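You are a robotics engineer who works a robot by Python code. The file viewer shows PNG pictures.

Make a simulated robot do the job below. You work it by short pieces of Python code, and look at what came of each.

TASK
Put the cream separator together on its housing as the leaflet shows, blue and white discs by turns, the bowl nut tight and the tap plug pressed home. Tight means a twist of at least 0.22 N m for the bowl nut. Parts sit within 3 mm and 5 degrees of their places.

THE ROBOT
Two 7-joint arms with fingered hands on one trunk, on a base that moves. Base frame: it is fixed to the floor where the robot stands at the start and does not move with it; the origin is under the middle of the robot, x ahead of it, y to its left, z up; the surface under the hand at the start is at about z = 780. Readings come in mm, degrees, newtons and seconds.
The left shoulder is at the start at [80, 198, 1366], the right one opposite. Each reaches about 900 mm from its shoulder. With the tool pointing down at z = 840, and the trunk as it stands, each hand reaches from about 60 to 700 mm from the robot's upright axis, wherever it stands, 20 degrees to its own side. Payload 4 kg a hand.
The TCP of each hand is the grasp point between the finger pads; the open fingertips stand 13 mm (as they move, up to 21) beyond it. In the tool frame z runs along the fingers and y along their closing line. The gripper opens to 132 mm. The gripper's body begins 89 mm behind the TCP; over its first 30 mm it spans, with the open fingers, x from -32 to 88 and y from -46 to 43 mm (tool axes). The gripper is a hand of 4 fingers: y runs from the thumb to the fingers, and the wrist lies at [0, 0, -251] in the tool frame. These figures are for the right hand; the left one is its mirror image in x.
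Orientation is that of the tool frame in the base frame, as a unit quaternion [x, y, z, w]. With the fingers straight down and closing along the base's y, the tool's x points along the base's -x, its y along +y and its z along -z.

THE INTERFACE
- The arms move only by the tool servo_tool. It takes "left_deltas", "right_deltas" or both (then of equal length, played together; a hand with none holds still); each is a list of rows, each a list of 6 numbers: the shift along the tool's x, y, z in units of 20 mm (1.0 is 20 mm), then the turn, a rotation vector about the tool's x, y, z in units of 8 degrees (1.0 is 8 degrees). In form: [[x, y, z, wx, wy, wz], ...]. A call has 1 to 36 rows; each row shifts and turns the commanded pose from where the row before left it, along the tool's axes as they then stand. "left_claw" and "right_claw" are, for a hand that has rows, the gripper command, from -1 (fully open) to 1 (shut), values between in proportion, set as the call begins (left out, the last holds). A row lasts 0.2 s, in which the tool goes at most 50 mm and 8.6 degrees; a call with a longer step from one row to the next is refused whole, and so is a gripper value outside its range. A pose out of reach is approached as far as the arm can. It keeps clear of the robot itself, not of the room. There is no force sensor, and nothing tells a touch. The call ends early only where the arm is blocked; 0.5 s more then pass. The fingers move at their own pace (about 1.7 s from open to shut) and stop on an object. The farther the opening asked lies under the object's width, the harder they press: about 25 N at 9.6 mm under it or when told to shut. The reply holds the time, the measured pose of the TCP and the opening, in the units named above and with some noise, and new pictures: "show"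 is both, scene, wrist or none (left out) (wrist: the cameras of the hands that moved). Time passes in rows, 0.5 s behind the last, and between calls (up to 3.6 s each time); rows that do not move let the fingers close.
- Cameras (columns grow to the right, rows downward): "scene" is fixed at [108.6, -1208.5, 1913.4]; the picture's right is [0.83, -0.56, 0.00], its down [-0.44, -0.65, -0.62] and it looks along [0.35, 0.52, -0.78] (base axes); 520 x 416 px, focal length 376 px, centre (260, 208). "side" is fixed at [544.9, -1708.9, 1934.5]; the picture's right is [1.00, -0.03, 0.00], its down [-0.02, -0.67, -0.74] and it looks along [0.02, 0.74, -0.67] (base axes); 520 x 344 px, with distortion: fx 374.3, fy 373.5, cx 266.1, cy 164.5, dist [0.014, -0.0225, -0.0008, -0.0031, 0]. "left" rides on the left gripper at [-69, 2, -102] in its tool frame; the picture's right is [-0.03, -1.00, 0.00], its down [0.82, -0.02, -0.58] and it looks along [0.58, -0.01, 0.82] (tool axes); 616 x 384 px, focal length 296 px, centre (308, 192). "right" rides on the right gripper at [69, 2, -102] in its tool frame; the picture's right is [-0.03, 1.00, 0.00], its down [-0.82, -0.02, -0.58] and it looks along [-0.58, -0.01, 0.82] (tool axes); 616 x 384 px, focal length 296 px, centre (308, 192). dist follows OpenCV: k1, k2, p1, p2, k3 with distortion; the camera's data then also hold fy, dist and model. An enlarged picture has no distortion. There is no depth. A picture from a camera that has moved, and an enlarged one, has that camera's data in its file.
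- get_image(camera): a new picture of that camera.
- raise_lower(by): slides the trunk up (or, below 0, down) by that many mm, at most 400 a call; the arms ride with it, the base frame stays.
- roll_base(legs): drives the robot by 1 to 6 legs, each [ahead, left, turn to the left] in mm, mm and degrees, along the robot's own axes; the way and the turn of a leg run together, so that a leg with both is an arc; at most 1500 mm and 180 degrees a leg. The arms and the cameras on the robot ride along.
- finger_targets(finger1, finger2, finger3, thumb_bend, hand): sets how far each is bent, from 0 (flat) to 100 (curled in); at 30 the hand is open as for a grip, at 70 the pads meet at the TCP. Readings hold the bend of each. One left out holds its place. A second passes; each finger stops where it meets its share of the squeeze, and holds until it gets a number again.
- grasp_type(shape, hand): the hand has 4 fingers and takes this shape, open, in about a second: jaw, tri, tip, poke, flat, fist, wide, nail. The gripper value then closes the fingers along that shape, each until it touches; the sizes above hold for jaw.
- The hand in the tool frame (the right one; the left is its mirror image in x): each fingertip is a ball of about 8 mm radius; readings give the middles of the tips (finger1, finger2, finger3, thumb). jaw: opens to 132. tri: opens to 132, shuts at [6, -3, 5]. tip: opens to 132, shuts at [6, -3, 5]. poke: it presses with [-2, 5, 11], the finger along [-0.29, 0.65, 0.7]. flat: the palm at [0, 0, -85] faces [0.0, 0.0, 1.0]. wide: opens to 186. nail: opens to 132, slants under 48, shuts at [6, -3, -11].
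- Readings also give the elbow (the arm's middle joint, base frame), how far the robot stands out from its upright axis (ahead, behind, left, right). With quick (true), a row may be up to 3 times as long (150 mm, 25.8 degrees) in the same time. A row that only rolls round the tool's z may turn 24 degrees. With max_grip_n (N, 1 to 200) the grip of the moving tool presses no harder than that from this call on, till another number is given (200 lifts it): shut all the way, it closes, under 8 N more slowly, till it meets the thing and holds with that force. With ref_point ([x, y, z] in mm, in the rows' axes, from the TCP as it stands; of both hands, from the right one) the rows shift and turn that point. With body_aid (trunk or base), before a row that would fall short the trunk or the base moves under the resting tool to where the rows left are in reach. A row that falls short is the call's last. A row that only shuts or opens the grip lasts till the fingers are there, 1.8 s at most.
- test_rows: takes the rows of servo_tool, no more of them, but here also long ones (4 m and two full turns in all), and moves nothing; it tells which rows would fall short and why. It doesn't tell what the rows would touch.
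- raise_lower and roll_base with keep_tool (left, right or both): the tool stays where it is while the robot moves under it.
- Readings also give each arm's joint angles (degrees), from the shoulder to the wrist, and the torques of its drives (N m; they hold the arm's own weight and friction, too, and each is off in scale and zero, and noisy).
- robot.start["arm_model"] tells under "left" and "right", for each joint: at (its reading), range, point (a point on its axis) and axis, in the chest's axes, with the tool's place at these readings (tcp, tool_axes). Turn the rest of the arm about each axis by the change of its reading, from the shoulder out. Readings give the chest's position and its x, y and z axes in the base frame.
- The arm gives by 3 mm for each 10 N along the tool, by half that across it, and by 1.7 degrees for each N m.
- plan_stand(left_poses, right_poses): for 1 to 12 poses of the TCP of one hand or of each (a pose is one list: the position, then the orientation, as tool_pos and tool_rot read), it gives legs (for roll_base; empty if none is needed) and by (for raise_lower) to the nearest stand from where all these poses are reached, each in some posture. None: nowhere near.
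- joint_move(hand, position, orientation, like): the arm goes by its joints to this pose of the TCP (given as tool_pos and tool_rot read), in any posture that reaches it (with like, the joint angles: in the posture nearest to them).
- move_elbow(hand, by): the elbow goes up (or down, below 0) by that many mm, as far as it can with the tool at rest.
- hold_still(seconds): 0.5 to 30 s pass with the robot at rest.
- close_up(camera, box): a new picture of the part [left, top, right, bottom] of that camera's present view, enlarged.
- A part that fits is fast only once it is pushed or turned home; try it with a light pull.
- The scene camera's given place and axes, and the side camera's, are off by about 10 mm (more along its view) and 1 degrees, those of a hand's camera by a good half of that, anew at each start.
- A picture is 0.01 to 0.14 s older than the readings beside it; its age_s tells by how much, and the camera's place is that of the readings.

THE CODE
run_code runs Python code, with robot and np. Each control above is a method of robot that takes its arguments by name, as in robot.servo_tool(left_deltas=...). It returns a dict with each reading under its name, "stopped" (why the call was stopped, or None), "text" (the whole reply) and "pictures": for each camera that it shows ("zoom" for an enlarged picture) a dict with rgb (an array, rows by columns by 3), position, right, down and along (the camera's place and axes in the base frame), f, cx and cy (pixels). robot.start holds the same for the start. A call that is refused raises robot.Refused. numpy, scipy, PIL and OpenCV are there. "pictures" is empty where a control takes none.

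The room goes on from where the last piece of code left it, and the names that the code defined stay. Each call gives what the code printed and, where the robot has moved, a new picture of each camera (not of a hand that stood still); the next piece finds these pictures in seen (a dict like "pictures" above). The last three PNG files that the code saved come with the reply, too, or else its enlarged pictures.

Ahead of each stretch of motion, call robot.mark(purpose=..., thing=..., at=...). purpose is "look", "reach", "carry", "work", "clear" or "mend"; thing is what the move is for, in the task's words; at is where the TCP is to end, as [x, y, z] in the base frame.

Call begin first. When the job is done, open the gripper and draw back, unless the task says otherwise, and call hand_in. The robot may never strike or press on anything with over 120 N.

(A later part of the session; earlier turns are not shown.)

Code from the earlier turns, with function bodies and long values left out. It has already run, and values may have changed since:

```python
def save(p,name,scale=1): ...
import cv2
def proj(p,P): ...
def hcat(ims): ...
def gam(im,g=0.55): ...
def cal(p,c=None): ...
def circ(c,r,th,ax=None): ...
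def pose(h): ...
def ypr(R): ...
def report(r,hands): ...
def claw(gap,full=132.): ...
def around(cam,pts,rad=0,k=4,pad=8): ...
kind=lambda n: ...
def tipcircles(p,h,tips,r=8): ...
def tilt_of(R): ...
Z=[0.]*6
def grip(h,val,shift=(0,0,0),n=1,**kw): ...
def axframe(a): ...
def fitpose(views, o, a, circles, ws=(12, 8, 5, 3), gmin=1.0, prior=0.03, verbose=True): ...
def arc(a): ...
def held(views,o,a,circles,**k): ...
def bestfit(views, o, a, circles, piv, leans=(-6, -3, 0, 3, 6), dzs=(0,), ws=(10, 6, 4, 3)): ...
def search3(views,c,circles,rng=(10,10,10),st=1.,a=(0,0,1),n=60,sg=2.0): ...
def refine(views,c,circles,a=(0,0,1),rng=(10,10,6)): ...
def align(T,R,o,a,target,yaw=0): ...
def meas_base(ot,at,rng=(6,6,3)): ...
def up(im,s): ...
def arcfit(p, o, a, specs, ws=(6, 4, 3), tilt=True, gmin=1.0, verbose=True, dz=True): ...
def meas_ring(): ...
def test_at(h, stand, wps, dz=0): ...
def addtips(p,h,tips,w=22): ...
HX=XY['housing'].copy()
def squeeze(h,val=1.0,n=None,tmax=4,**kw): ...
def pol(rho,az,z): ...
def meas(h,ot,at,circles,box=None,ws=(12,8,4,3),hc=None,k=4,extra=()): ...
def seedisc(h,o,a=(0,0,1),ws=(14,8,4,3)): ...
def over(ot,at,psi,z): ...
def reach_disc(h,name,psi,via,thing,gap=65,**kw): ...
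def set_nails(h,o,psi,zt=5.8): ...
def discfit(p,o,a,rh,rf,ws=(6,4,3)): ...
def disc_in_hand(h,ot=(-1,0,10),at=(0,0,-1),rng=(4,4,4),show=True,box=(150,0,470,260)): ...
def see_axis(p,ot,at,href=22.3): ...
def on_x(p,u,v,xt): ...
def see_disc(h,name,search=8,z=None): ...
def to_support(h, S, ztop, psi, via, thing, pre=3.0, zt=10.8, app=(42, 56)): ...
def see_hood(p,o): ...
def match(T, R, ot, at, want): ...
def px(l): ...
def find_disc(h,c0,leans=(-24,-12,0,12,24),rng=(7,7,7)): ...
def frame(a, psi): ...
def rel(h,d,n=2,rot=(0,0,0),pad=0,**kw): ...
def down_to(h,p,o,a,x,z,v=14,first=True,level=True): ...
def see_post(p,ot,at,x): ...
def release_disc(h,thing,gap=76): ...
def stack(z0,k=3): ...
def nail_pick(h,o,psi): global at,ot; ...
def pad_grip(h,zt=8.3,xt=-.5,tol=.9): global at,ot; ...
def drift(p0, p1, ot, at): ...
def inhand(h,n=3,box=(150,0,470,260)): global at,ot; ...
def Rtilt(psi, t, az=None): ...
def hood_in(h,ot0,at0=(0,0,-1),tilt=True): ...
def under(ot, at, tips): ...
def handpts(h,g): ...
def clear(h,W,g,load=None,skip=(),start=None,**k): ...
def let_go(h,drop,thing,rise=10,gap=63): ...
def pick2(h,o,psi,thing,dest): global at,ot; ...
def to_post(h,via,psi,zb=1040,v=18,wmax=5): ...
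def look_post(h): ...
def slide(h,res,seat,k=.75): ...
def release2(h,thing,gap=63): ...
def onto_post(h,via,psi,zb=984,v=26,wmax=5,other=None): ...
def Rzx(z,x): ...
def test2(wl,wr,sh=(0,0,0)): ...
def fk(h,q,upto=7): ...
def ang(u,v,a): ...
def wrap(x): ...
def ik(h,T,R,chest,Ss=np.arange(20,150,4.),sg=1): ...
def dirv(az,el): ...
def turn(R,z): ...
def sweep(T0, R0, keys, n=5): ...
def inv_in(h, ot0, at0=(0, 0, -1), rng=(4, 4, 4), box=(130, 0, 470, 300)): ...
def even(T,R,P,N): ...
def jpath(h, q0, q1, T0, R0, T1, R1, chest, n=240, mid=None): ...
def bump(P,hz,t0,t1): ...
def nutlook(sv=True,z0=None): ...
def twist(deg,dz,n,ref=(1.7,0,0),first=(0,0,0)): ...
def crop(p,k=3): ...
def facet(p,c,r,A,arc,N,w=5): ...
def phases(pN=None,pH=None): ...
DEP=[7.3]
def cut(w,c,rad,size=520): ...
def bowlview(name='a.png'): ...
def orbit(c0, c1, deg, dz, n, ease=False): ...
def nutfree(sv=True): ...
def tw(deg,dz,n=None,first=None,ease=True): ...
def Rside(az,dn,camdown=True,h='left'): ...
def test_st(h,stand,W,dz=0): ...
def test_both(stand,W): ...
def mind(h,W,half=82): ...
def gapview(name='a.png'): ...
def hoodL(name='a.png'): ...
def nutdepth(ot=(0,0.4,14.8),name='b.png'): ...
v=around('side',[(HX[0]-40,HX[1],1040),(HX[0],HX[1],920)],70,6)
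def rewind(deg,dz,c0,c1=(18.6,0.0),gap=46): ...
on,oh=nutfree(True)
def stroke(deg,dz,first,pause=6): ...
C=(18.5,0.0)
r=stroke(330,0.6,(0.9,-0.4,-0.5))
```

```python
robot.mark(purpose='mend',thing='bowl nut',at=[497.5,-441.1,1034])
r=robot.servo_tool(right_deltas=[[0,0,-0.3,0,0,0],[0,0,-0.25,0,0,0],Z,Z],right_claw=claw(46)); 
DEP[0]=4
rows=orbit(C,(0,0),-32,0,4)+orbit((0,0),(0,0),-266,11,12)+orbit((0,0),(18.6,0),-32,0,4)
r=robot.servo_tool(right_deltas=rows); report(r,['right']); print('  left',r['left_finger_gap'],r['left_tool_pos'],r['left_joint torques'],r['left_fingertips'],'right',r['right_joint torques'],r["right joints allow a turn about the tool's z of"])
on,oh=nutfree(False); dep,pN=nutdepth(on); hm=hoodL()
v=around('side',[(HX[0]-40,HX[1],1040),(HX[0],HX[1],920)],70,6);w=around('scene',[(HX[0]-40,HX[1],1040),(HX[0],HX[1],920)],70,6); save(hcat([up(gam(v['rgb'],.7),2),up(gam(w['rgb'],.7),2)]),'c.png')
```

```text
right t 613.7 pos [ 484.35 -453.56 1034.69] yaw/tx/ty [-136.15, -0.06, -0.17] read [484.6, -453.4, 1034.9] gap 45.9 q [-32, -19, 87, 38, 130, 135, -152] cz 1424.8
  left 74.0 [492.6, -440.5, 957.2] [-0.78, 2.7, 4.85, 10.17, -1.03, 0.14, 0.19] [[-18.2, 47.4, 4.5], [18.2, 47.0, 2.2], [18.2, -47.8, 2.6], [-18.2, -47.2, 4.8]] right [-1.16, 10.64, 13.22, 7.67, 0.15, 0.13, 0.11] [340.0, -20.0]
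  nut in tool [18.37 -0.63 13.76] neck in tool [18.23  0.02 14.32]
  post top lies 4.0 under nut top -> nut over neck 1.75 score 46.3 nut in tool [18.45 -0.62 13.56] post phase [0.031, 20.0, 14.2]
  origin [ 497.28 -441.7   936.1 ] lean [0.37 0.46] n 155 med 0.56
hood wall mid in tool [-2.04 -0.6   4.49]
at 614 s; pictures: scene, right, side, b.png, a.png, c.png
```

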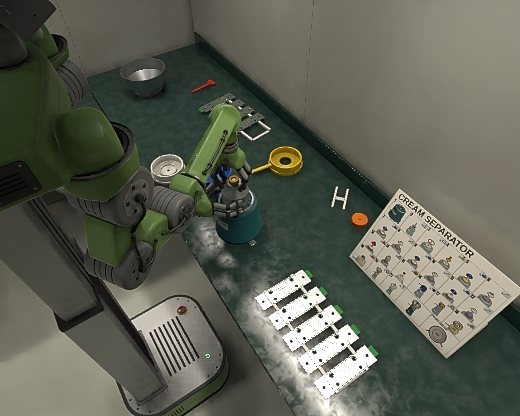

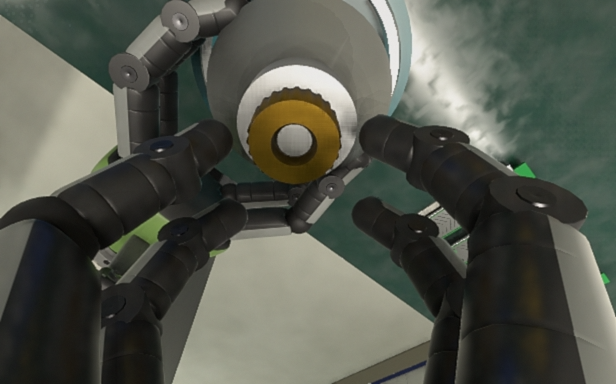

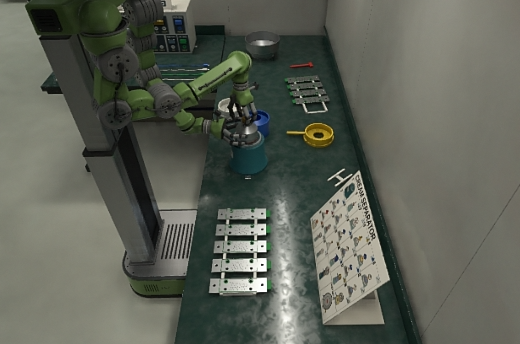

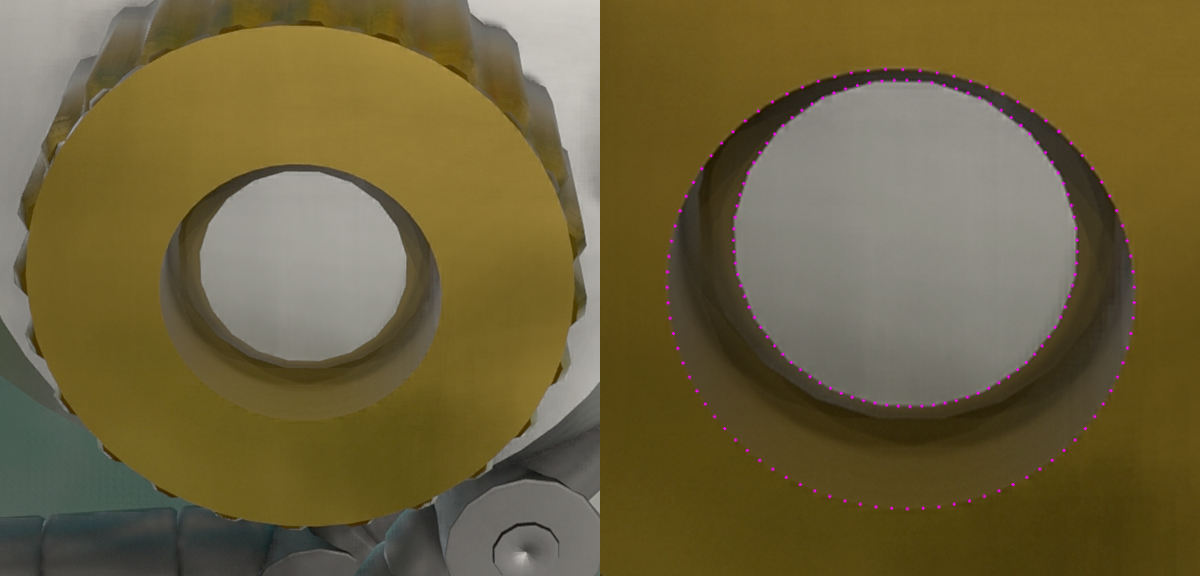

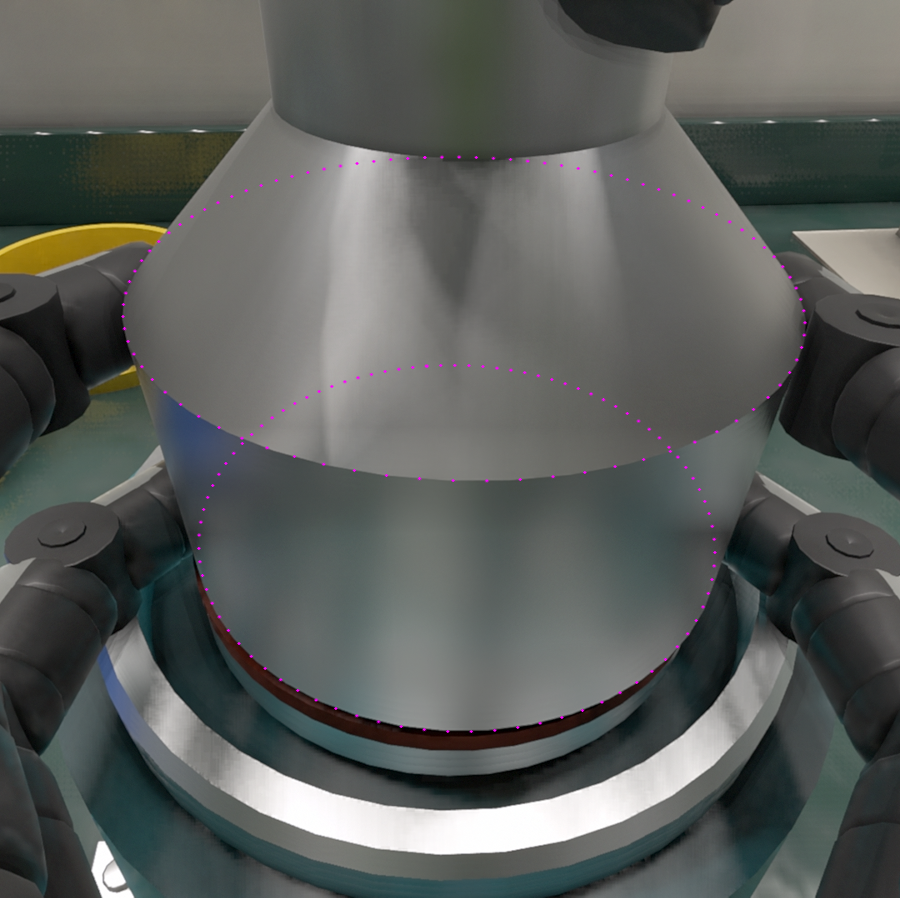

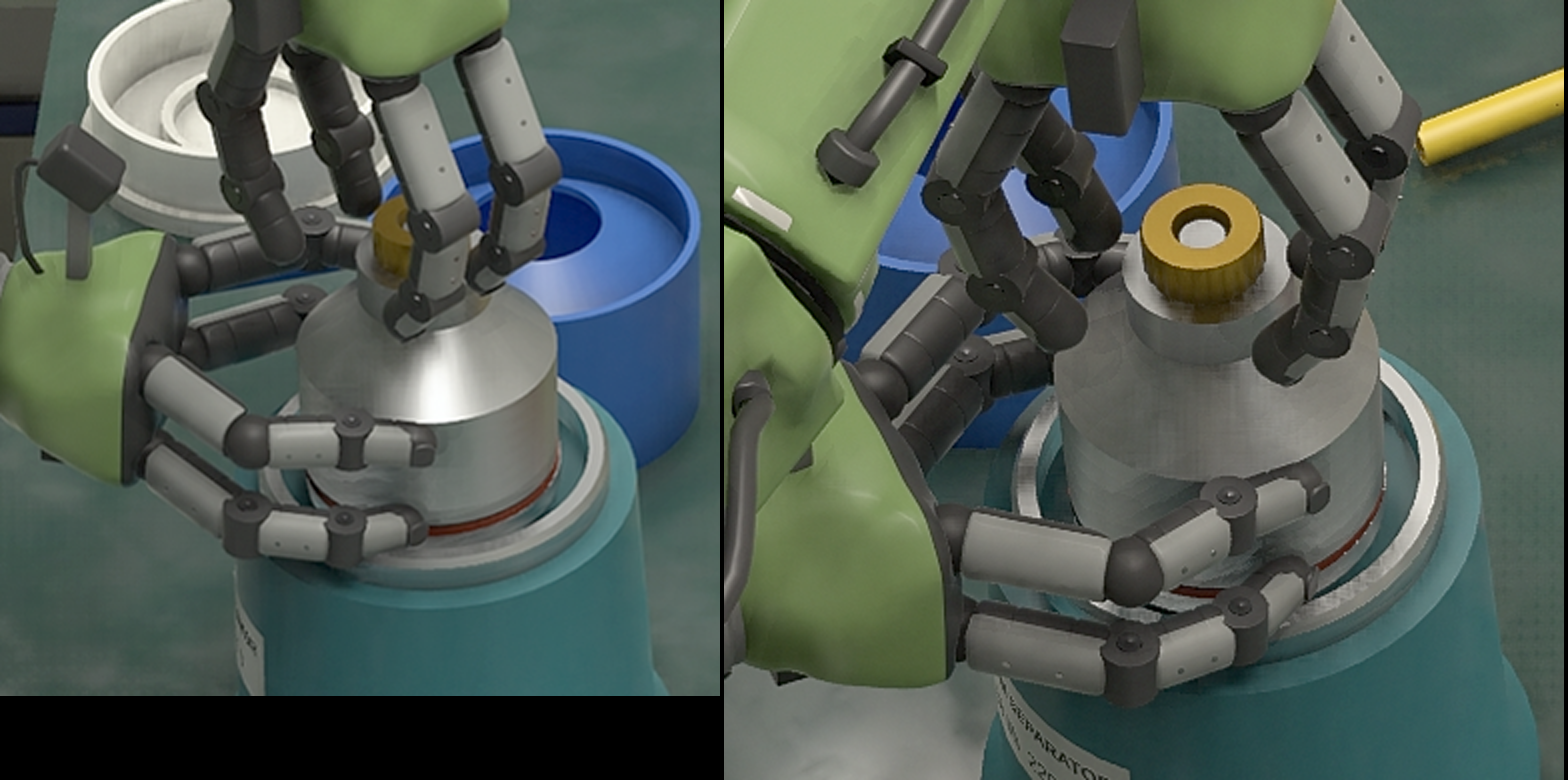

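```python
robot.mark(purpose='mend',thing='hood (to steady the bowl)',at=[493,-441,961])
T,R=pose('left'); dl=R.T@np.array([0,0,3.0])/20/2
r=robot.servo_tool(left_deltas=[Z,Z]+[[*map(float,dl),0,0,0]]*2,left_claw=claw(98),max_grip_n=16); report(r,['left']); print(r['left_joint torques'])
hm=hoodL()
```

```text
left t 616.0 pos [ 493.31 -441.79  959.77] yaw/tx/ty [-7.25, 80.08, -7.85] read [492.9, -440.8, 960.7] gap 97.8 q [-48, -32, 12, 93, 66, 48, 7] cz 1424.8
[0.0, 1.91, 3.9, 9.53, -0.88, 0.25, 0.29]
  origin [ 497.58 -442.04  934.6 ] lean [-0.62  0.17] n 154 med 0.39
hood wall mid in tool [1.71 0.34 4.46]
at 616 s; pictures: scene, left, side, a.png
```

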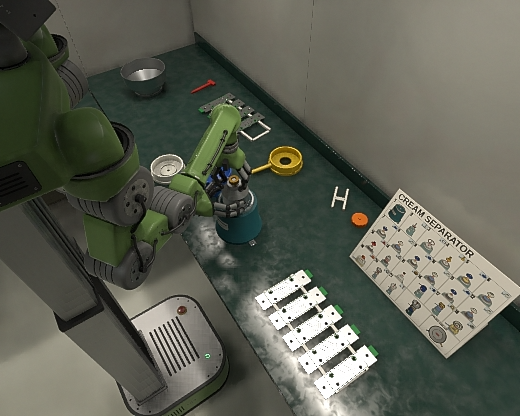

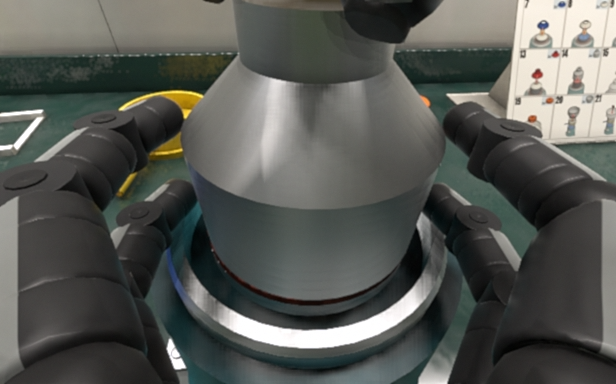

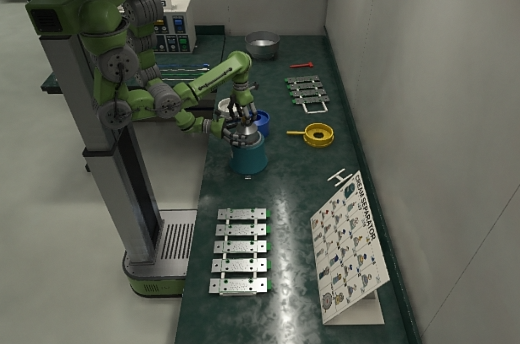

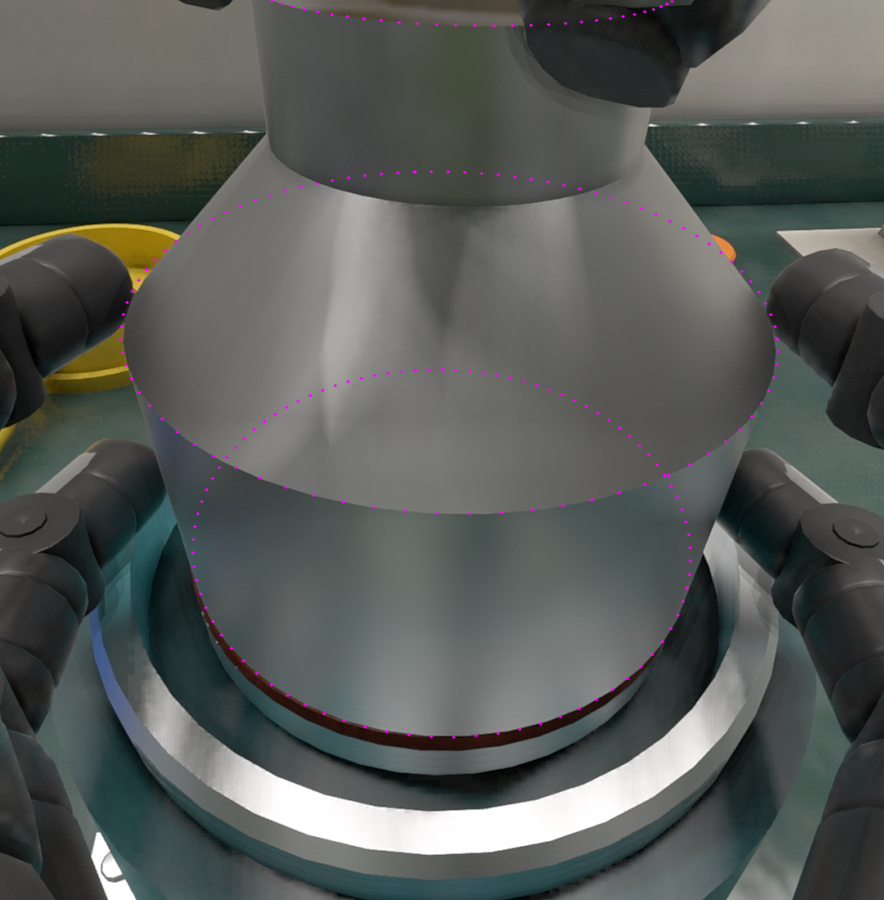

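```python
r=robot.servo_tool(left_deltas=[Z]*4,left_claw=claw(74))
T,R=pose('left'); r=rel('left',R.T@np.array([0,0,-1.8]),n=1); report(r,['left']); print(r['left_joint torques'],r['left_fingertips'])
on,oh=nutfree(False)
robot.mark(purpose='work',thing='bowl nut',at=[497.5,-441.1,1034])
r=robot.servo_tool(right_deltas=[[float(on[0]-18.3)/20,float(on[1])/20,0,0,0,0]]+[Z]*6,right_claw=1.0,max_grip_n=12); print('  tips',r['right_fingertips'],r['right_joint torques'])
C=(18.3,0.0)
def seg(deg,dz=0,name='b.png'):
    n=int(np.ceil(abs(deg)/8.4))+1; r=robot.servo_tool(right_deltas=orbit(C,C,deg,dz,n,n>2)); report(r,['right'])
    print('  torques',r['right_joint torques'],'tips',r['right_fingertips'],r["right joints allow a turn about the tool's z of"])
    print('  left',r['left_finger_gap'],r['left_tool_pos'],r['left_joint torques'])
    dep,pN=nutdepth((*C,14),name=name); return r
r=seg(170,0.3)
```

```text
left t 617.9 pos [ 493.89 -440.56  961.33] yaw/tx/ty [-6.01, 80.04, -7.96] read [492.9, -440.3, 960.9] gap 83.5 q [-48, -32, 12, 93, 66, 48, 7] cz 1424.8
[0.72, 1.55, 5.06, 9.21, -0.8, -0.13, 0.18] [[-17.7, 49.9, 5.3], [17.2, 49.5, 4.5], [18.2, -49.9, 4.6], [-17.9, -50.2, 6.0]]
  nut in tool [18.24 -0.37 13.72] neck in tool [17.35 -0.06 15.98]
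  tips [[17.7, 23.1, 5.2], [-18.4, 5.4, 4.0], [-18.1, -3.5, 4.3], [18.8, -18.7, 6.1]] [0.55, 11.25, 13.23, 7.09, -0.43, -0.32, 0.14]
right t 625.1 pos [ 509.64 -426.89 1033.29] yaw/tx/ty [53.72, 0.23, -0.19] read [509.0, -427.5, 1033.9] gap 14.3 q [-34, 2, 51, 62, 116, 153, 5] cz 1431.1
  torques [-2.19, 13.31, 13.33, 7.47, 0.86, 0.79, 0.15] tips [[17.7, 23.1, 5.2], [-18.4, 5.4, 4.0], [-18.1, -3.5, 4.3], [18.8, -18.7, 6.1]] [170.0, -200.0]
  left 80.7 [492.9, -440.8, 959.3] [-2.26, 2.51, 4.21, 9.04, -0.98, -0.73, -0.04]
  post top lies 3.15 under nut top -> nut over neck 0.9 score 155.5 nut in tool [18.1   2.24 13.86] post phase [0.029, 20.0, 12.9]
at 625 s; pictures: scene, right, left, side, b.png
```

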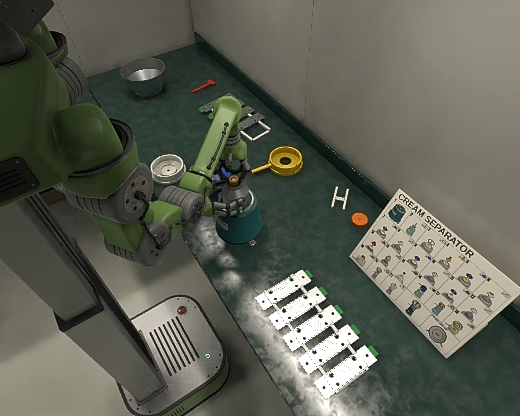

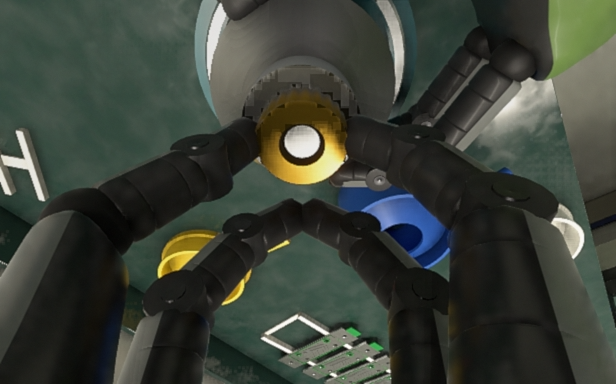

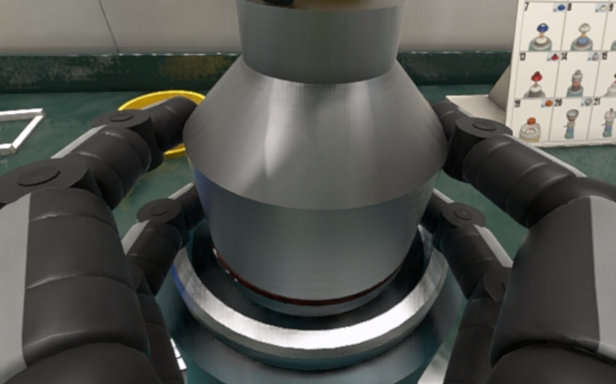

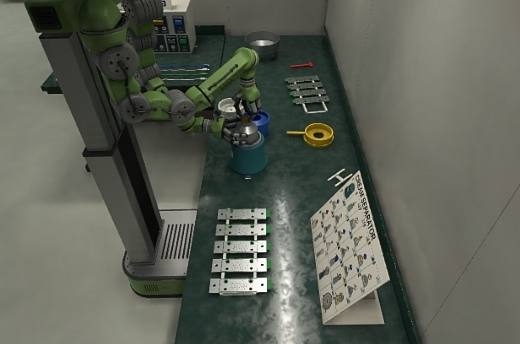

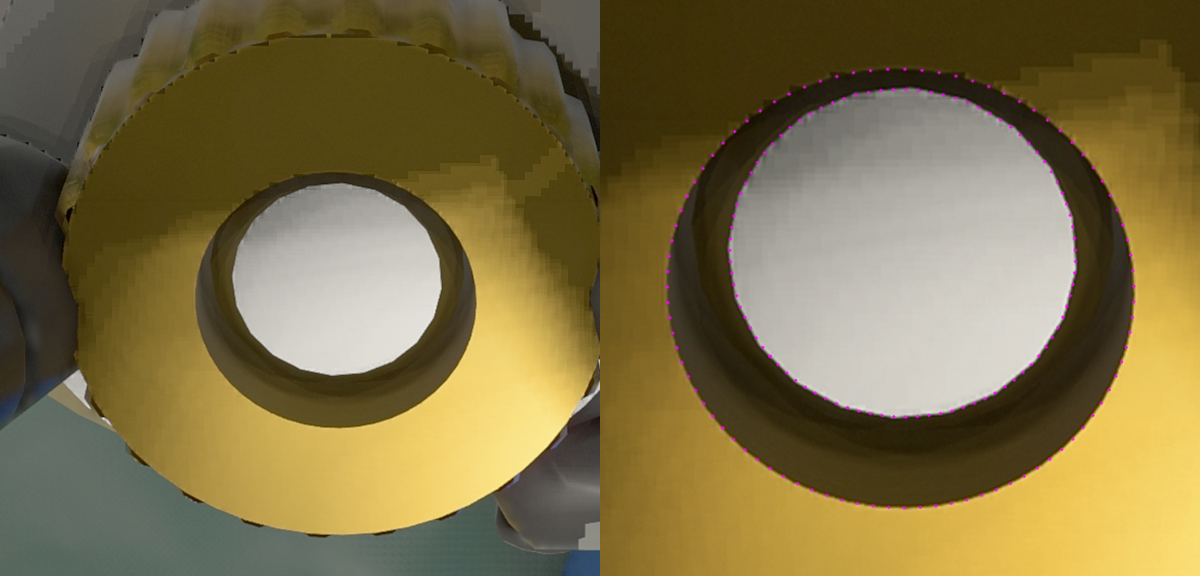

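```python
C0=C; C=(18.2,2.1)
rows=orbit(C0,C,24,0,3)+orbit(C,C,76,0.3,10)
r=robot.servo_tool(right_deltas=rows); report(r,['right']); print('  torques',r['right_joint torques'],'tips',r['right_fingertips'],r["right joints allow a turn about the tool's z of"]); print('  left',r['left_finger_gap'],r['left_tool_pos'],r['left_joint torques'])
dep,pN=nutdepth((*C,14))
pg=gapview()
```

```text
right t 628.1 pos [ 509.81 -455.24 1034.51] yaw/tx/ty [-45.82, -0.03, -0.26] read [508.2, -455.8, 1034.3] gap 14.3 q [-31, -3, 56, 62, 116, 153, 102] cz 1432.8
  torques [-0.42, 14.81, 15.16, 8.29, 0.49, 0.37, 0.12] tips [[17.7, 23.1, 5.2], [-18.4, 5.4, 4.0], [-18.1, -3.5, 4.3], [18.8, -18.7, 6.1]] [80.0, -290.0]
  left 80.7 [493.0, -440.9, 959.3] [-2.06, 2.01, 4.61, 9.23, -0.97, -0.67, -0.03]
  post top lies 2.8 under nut top -> nut over neck 0.55 score 132.4 nut in tool [17.68  2.2  14.47] post phase [0.03, 20.0, 13.0]
at 628 s; pictures: scene, right, side, b.png, a.png
```

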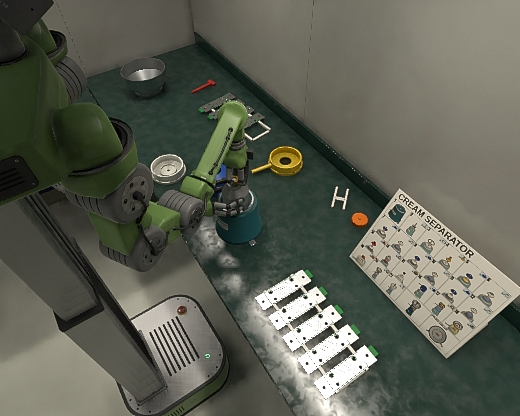

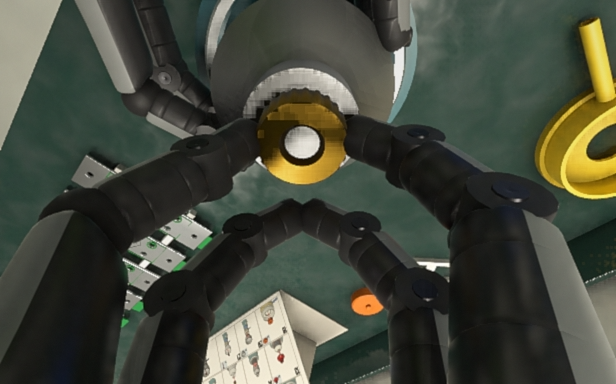

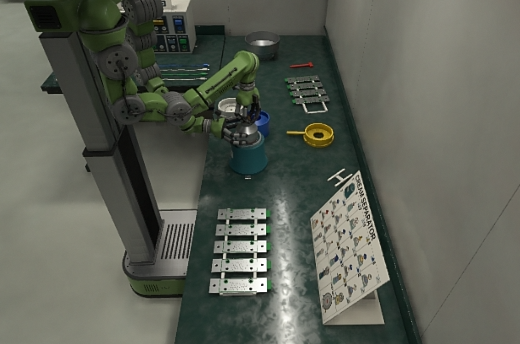

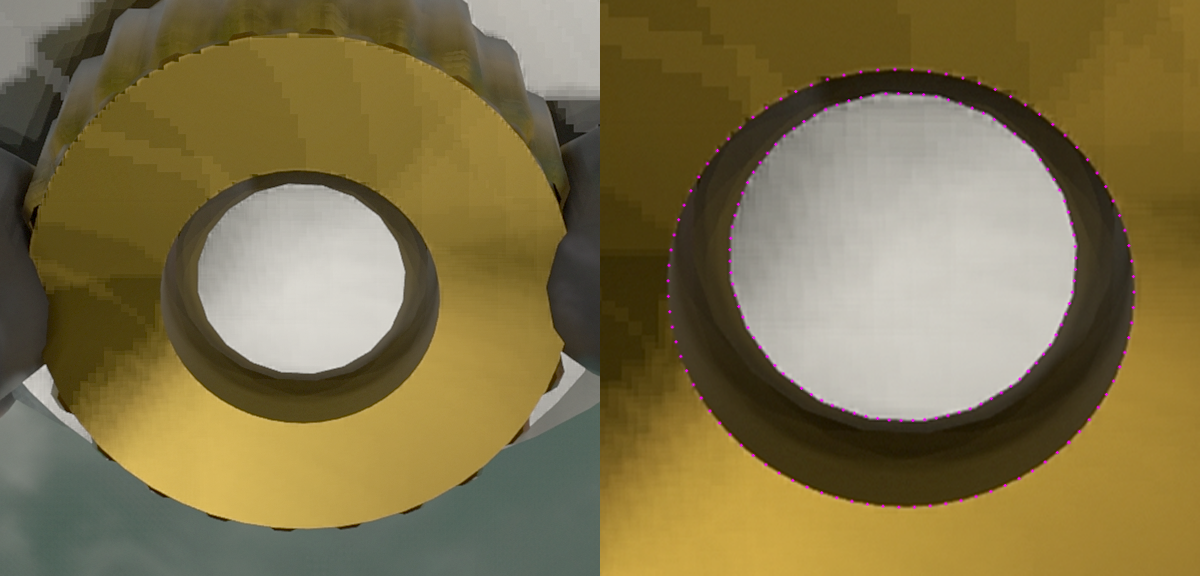

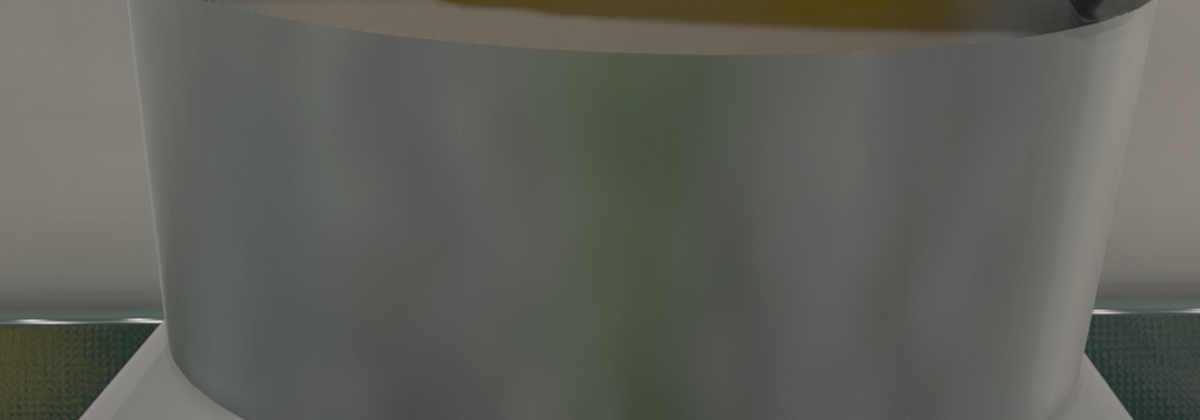

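```python
r=seg(63,0.3)
```

```text
right t 630.5 pos [ 489.83 -456.36 1034.14] yaw/tx/ty [-109.15, -0.3, -0.19] read [490.2, -457.6, 1034.6] gap 14.2 q [-32, -5, 53, 69, 109, 160, 160] cz 1432.8
  torques [-1.31, 13.76, 14.98, 8.42, 0.26, 0.33, 0.1] tips [[17.7, 23.1, 5.2], [-18.4, 5.4, 4.0], [-18.1, -3.5, 4.3], [18.8, -18.7, 6.1]] [10.0, -350.0]
  left 80.7 [493.0, -441.0, 959.3] [-0.96, 2.18, 4.09, 8.63, -1.02, -0.65, 0.22]
  post top lies 2.65 under nut top -> nut over neck 0.4 score 53.2 nut in tool [17.67  2.59 14.49] post phase [0.031, 20.0, 12.9]
at 630 s; pictures: scene, right, side, b.png
```

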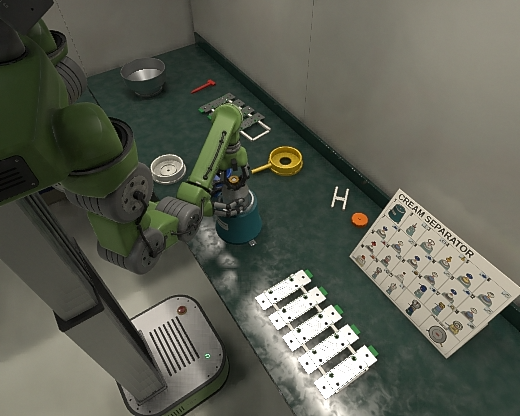

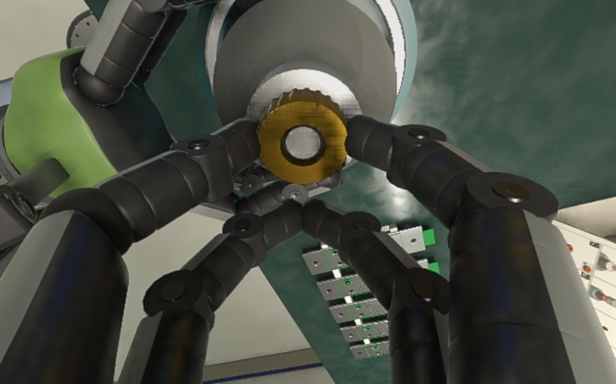

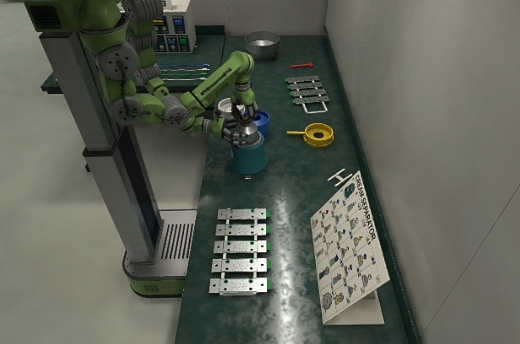

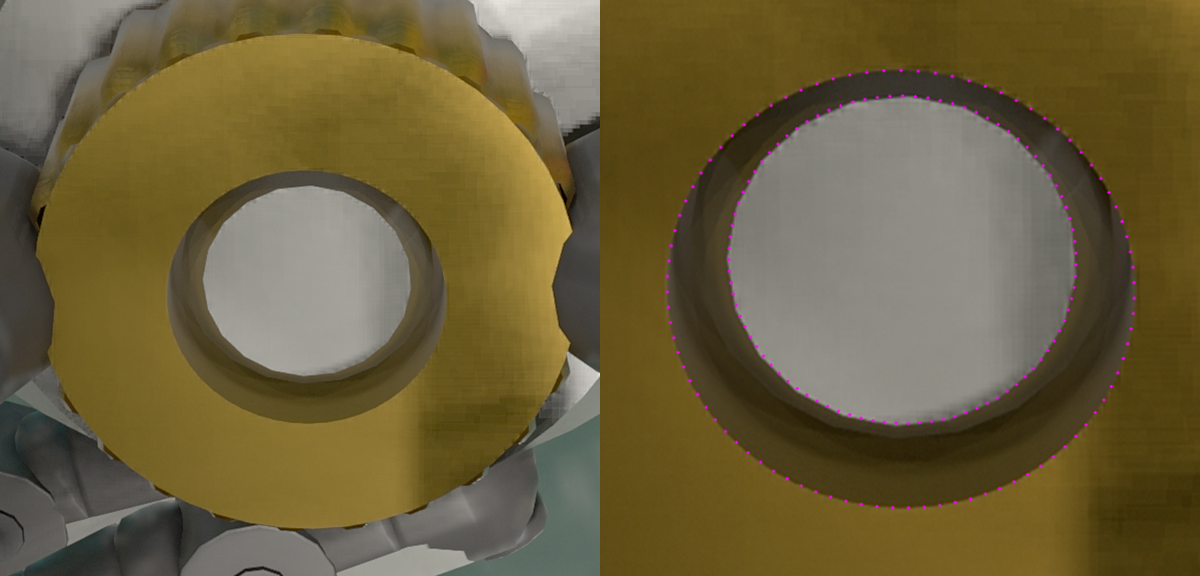

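```python
robot.mark(purpose='reach',thing='bowl nut',at=[497.5,-441.1,1034])
r=robot.servo_tool(right_deltas=[Z],right_claw=claw(44),max_grip_n=16)
rows=orbit(C,(0,0),-32,0,4)+orbit((0,0),(0,0),-236,0,11)+orbit((0,0),(18.6,0.3),-32,0,4)
r=robot.servo_tool(right_deltas=rows); report(r,['right']); print('  left',r['left_finger_gap'],r['left_tool_pos'],r['left_joint torques'],'right',r['right_joint torques'],r["right joints allow a turn about the tool's z of"])
on,oh=nutfree(False); dep,pN=nutdepth(on)
tq=[robot.get_image(camera='right') for _ in range(1)]
v=around('side',[(HX[0],HX[1],1040),(HX[0],HX[1],1005)],28,6); w=around('scene',[(HX[0],HX[1],1040),(HX[0],HX[1],1005)],28,6)
save(hcat([up(gam(v['rgb'],.6),4),up(gam(w['rgb'],.6),3)]),'a.png')
```

```text
right t 636.9 pos [ 478.05 -443.16 1033.83] yaw/tx/ty [-169.17, 0.05, 0.02] read [478.2, -444.0, 1034.5] gap 44.6 q [-34, -19, 89, 35, 131, 132, -116] cz 1426.3
  left 80.7 [492.8, -440.9, 959.2] [-1.3, 0.68, 4.08, 9.53, -0.84, -0.43, 0.16] right [-0.97, 10.17, 13.68, 7.19, 0.16, 0.07, 0.09] [310.0, -60.0]
  nut in tool [18.88  1.17 15.16] neck in tool [18.28  1.76 15.89]
  post top lies 2.55 under nut top -> nut over neck 0.3 score 52.1 nut in tool [18.87  1.17 15.13] post phase [0.03, 20.0, 12.8]
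at 637 s; pictures: scene, right, side, b.png, a.png
```

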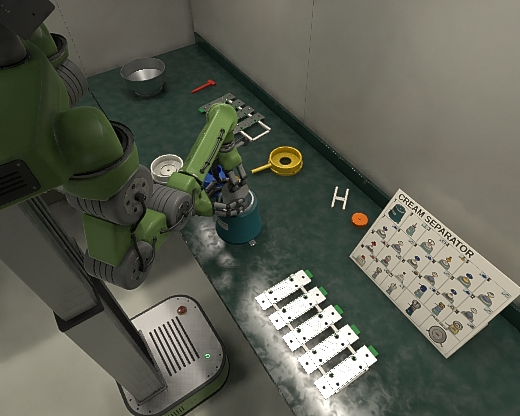

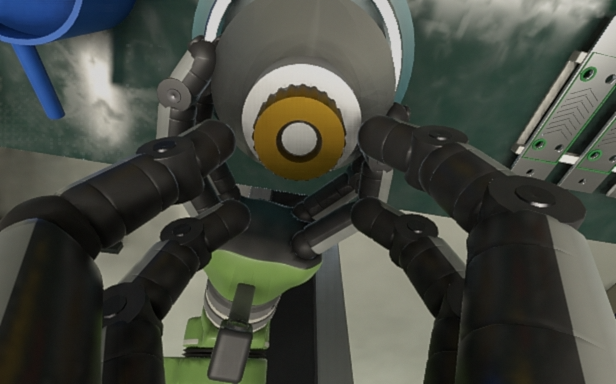

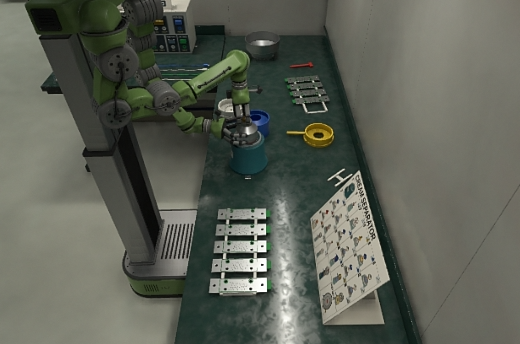

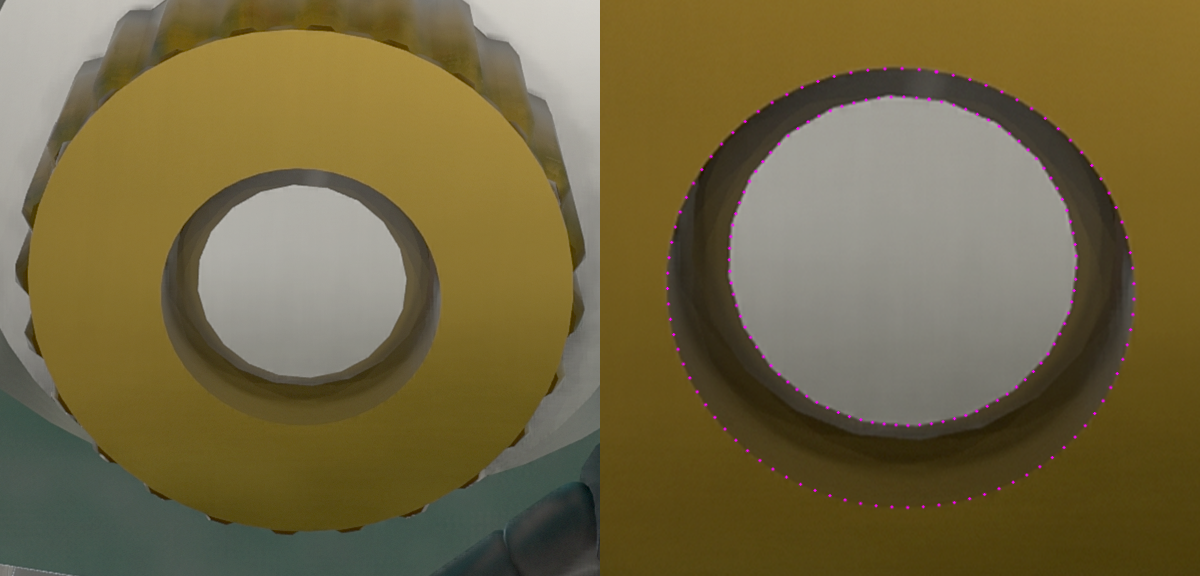

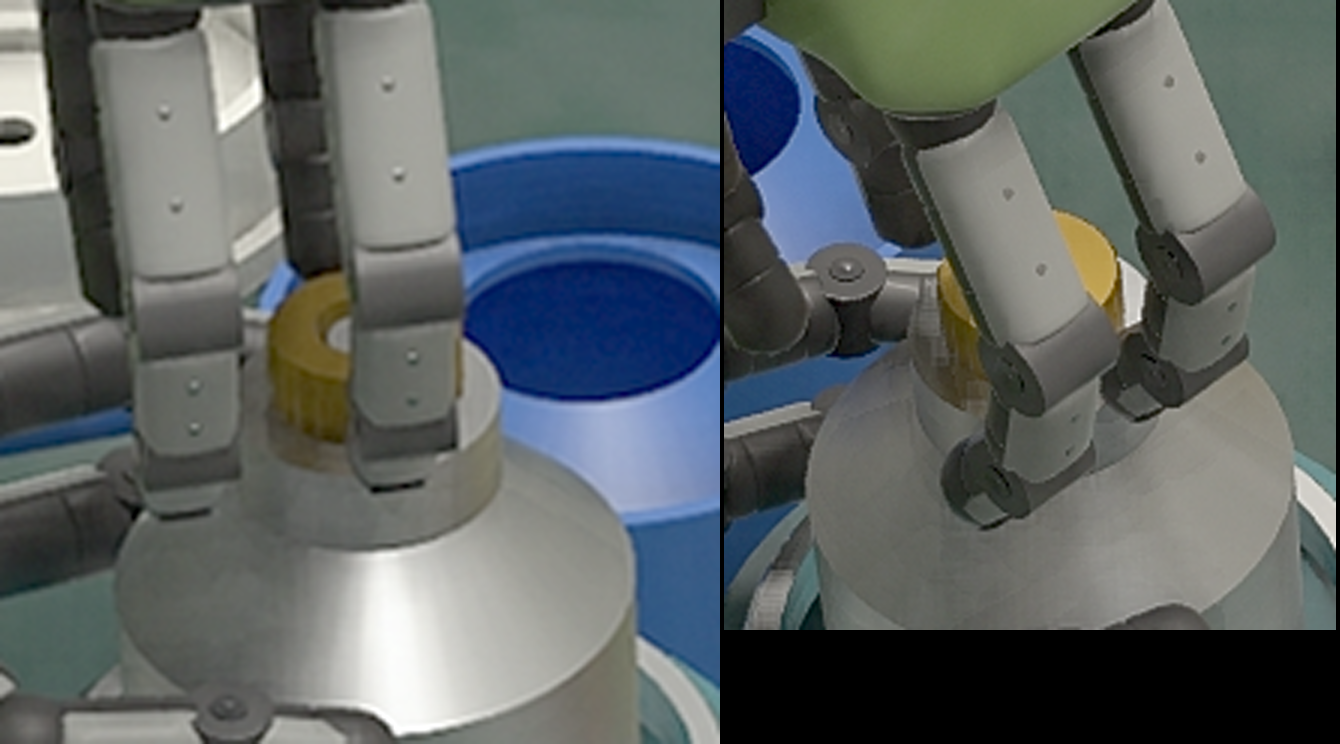

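```python
robot.mark(purpose='work',thing='bowl nut',at=[497.5,-441.1,1033])
T,R=pose('left'); dl=R.T@np.array([0,0,-1.2])/20
r=robot.servo_tool(right_deltas=[[0.02,0.05,0.03,0,0,0]]+[Z]*6,left_deltas=[Z]*5+[[*map(float,dl),0,0,0],Z],right_claw=1.0); ft=np.array(r['right_fingertips']); print('  tips',ft.tolist(),r['right_joint torques'],r['left_joint torques'])
C=(18.4,float((ft[0,1]+ft[3,1])/2)); print(C)
def ribs(p,ot):
    T,R=p['tool']; o,a=arcfit(p,T+R@np.array(ot,float),np.array([0,0,1.]),[(8.3,14.35,'all')],ws=(30,14,8,4),tilt=False,dz=False,verbose=False,gmin=.3)
    q=cal(p); d=q['position']-o; a0=np.arctan2(d[1],d[0]); th=a0+np.pi+np.linspace(-.75,.75,300)
    u=proj(q,circ(o+[0,0,14.35],16.45,th)); im=p['rgb'].astype(np.float32)
    s=cv2.remap(im,(u[:,0]-.5).astype(np.float32)[None],(u[:,1]-.5).astype(np.float32)[None],cv2.INTER_LINEAR)[0][:,2]; s=s-np.convolve(np.pad(s,26,'reflect'),np.ones(53)/53,'valid')
    z=(-s*np.exp(24j*th)).mean(); ph=np.degrees(np.angle(z))/24; return round(ph%15,1),round((ph-ypr(R)[0])%15,1),round(abs(z),1)
TQ=[]
def step(deg,dz=0):
    n=int(np.ceil(abs(deg)/8.0)); r=robot.servo_tool(right_deltas=orbit(C,C,deg,dz,n)); T,R=pose('right')
    print('yaw %.1f'%ypr(R)[0],'R tq',r['right_joint torques'][4:],'L tq',r['left_joint torques'][3:],'tips',r['right_fingertips'][0],r['right_fingertips'][3],r['stopped'])
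    dep,p=nutdepth((*C,14.5)); print('  ribs world/tool',ribs(p,(*C,14.5))); TQ.append(r['right_joint torques'][6]); return r
dep,p=nutdepth((*C,14.5)); print('  ribs world/tool',ribs(p,(*C,14.5)))
for k in range(3):
    r=step(40,0.1)
    if abs(TQ[-1]-0.1)>0.13: break
```

```text
tips [[17.8, 25.0, 5.1], [-17.8, 7.1, 5.8], [-17.9, -7.6, 6.4], [18.0, -23.7, 6.0]] [-0.7, 9.73, 13.09, 6.9, 0.14, 0.21, 0.07] [-0.96, 1.08, 3.83, 8.03, -0.49, -0.88, 0.15]
(18.4, 0.6500000000000004)
  post top lies 2.6 under nut top -> nut over neck 0.35 score 53.8 nut in tool [18.52  0.35 14.  ] post phase [0.028, 20.0, 13.0]
  ribs world/tool (np.float64(6.4), np.float64(10.7), np.float64(0.6))
yaw 151.1 R tq [-0.1, -0.21, 0.08] L tq [7.89, -0.31, -0.86, 0.09] tips [18.2, 21.8, 4.9] [18.0, -20.7, 4.8] None
  post top lies 2.4 under nut top -> nut over neck 0.15 score 58.0 nut in tool [18.46  0.56 13.85] post phase [0.03, 20.0, 13.0]
  ribs world/tool (np.float64(4.6), np.float64(3.5), np.float64(0.7))
yaw 110.7 R tq [-0.14, -0.16, 0.06] L tq [7.64, -0.16, -0.71, 0.19] tips [18.2, 21.8, 4.9] [18.0, -20.7, 4.8] None
  post top lies 2.2 under nut top -> nut over neck -0.05 score 66.3 nut in tool [18.53  0.62 14.05] post phase [0.03, 20.0, 12.1]
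  ribs world/tool (np.float64(12.9), np.float64(7.2), np.float64(1.1))
yaw 71.0 R tq [-0.15, 0.05, 0.17] L tq [8.06, -0.31, -0.85, 0.39] tips [18.2, 21.8, 4.9] [18.0, -20.7, 4.8] None
  post top lies 2.0 under nut top -> nut over neck -0.25 score 139.6 nut in tool [18.54  0.57 14.5 ] post phase [0.029, 20.0, 12.4]
  ribs world/tool (np.float64(4.6), np.float64(8.6), np.float64(4.5))
at 643 s; pictures: scene, right, side, b.png
```

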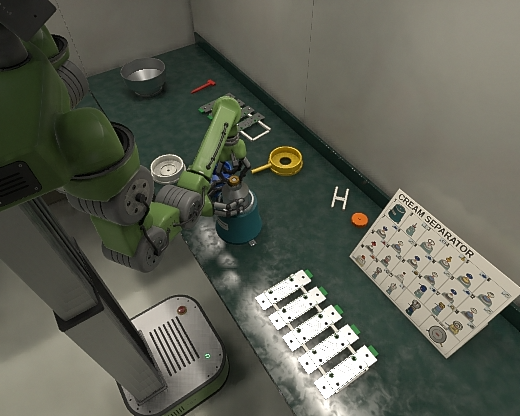

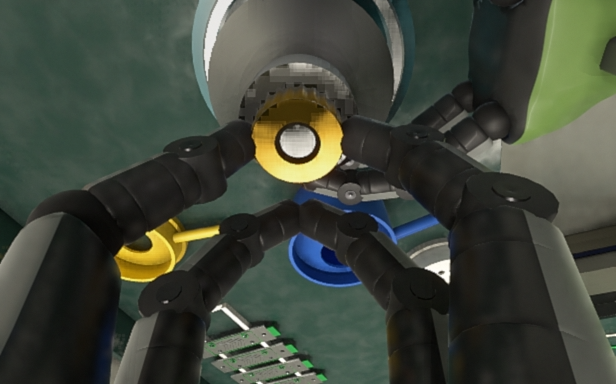

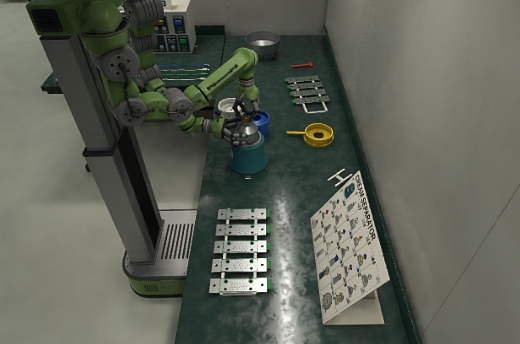

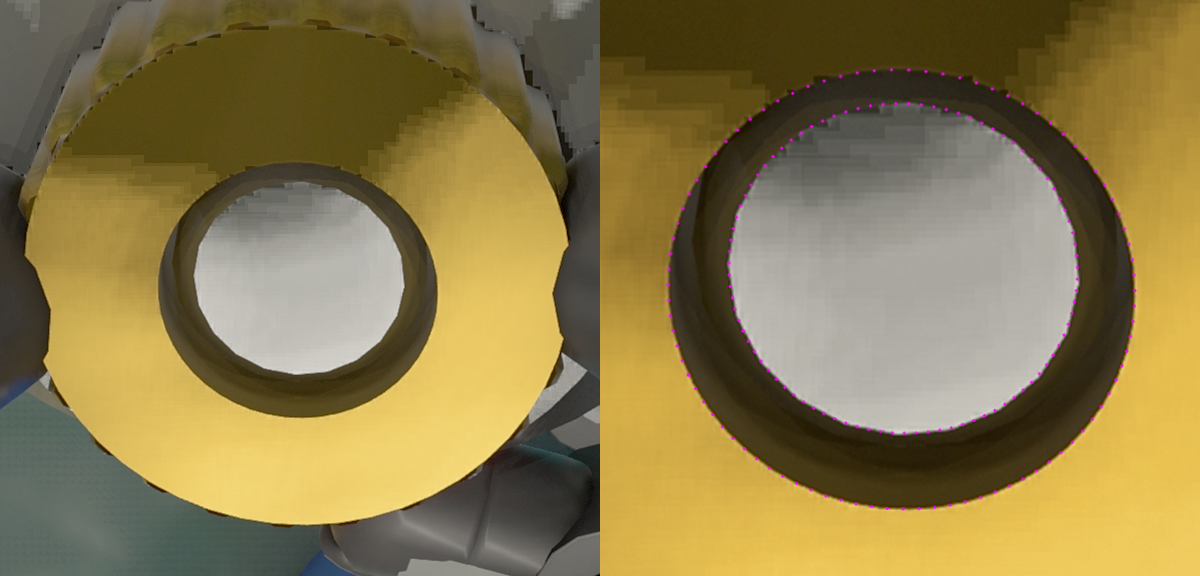

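```python
PICS=[]
def step(deg,dz=0):
    n=int(np.ceil(abs(deg)/8.0)); r=robot.servo_tool(right_deltas=orbit(C,C,deg,dz,n)); T,R=pose('right')
    print('yaw %.1f'%ypr(R)[0],'R tq',r['right_joint torques'][4:],'L tq',r['left_joint torques'][3:],'tips',r['right_fingertips'][0],r['right_fingertips'][3],r['stopped'],'z',r['right_tool_pos'][2])
    dep,p=nutdepth((*C,14.5)); PICS.append(gam(p['rgb'],.6)[::2,::2]); TQ.append(r['right_joint torques'][6]); return r
for k in range(3):
    r=step(24,0.1)
    if abs(TQ[-1]-0.09)>0.3: break
save(np.hstack(PICS),'a.png',scale=1.7)
```

```text
yaw 46.6 R tq [-0.24, -0.27, 0.1] L tq [11.47, -1.48, -0.09, 0.17] tips [18.4, 18.2, 3.5] [18.9, -16.4, 4.5] None z 1043.7
  post top lies 3.6 under nut top -> nut over neck 1.35 score -0.0 nut in tool [18.35  1.2  14.5 ] post phase [0.066, 20.0, 5.5]
yaw 23.1 R tq [1.55, 1.42, 0.19] L tq [12.3, -1.63, 0.0, 0.01] tips [17.7, 4.5, 3.7] [17.3, -15.1, 4.9] None z 1043.3
  post top lies 4.55 under nut top -> nut over neck 2.3 score 0.2 nut in tool [17.09  1.07 14.51] post phase [0.07, 20.0, 12.8]
yaw -1.3 R tq [0.47, 0.77, 0.12] L tq [13.64, -1.45, 0.22, 0.21] tips [18.5, -4.0, -2.8] [17.7, -16.3, 5.2] None z 1046.7
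  post top lies 7.5 under nut top -> nut over neck 5.25 score 0.4 nut in tool [16.8   2.05 14.51] post phase [0.046, 20.0, 2.0]
at 650 s; pictures: scene, right, left, side, b.png, a.png
```

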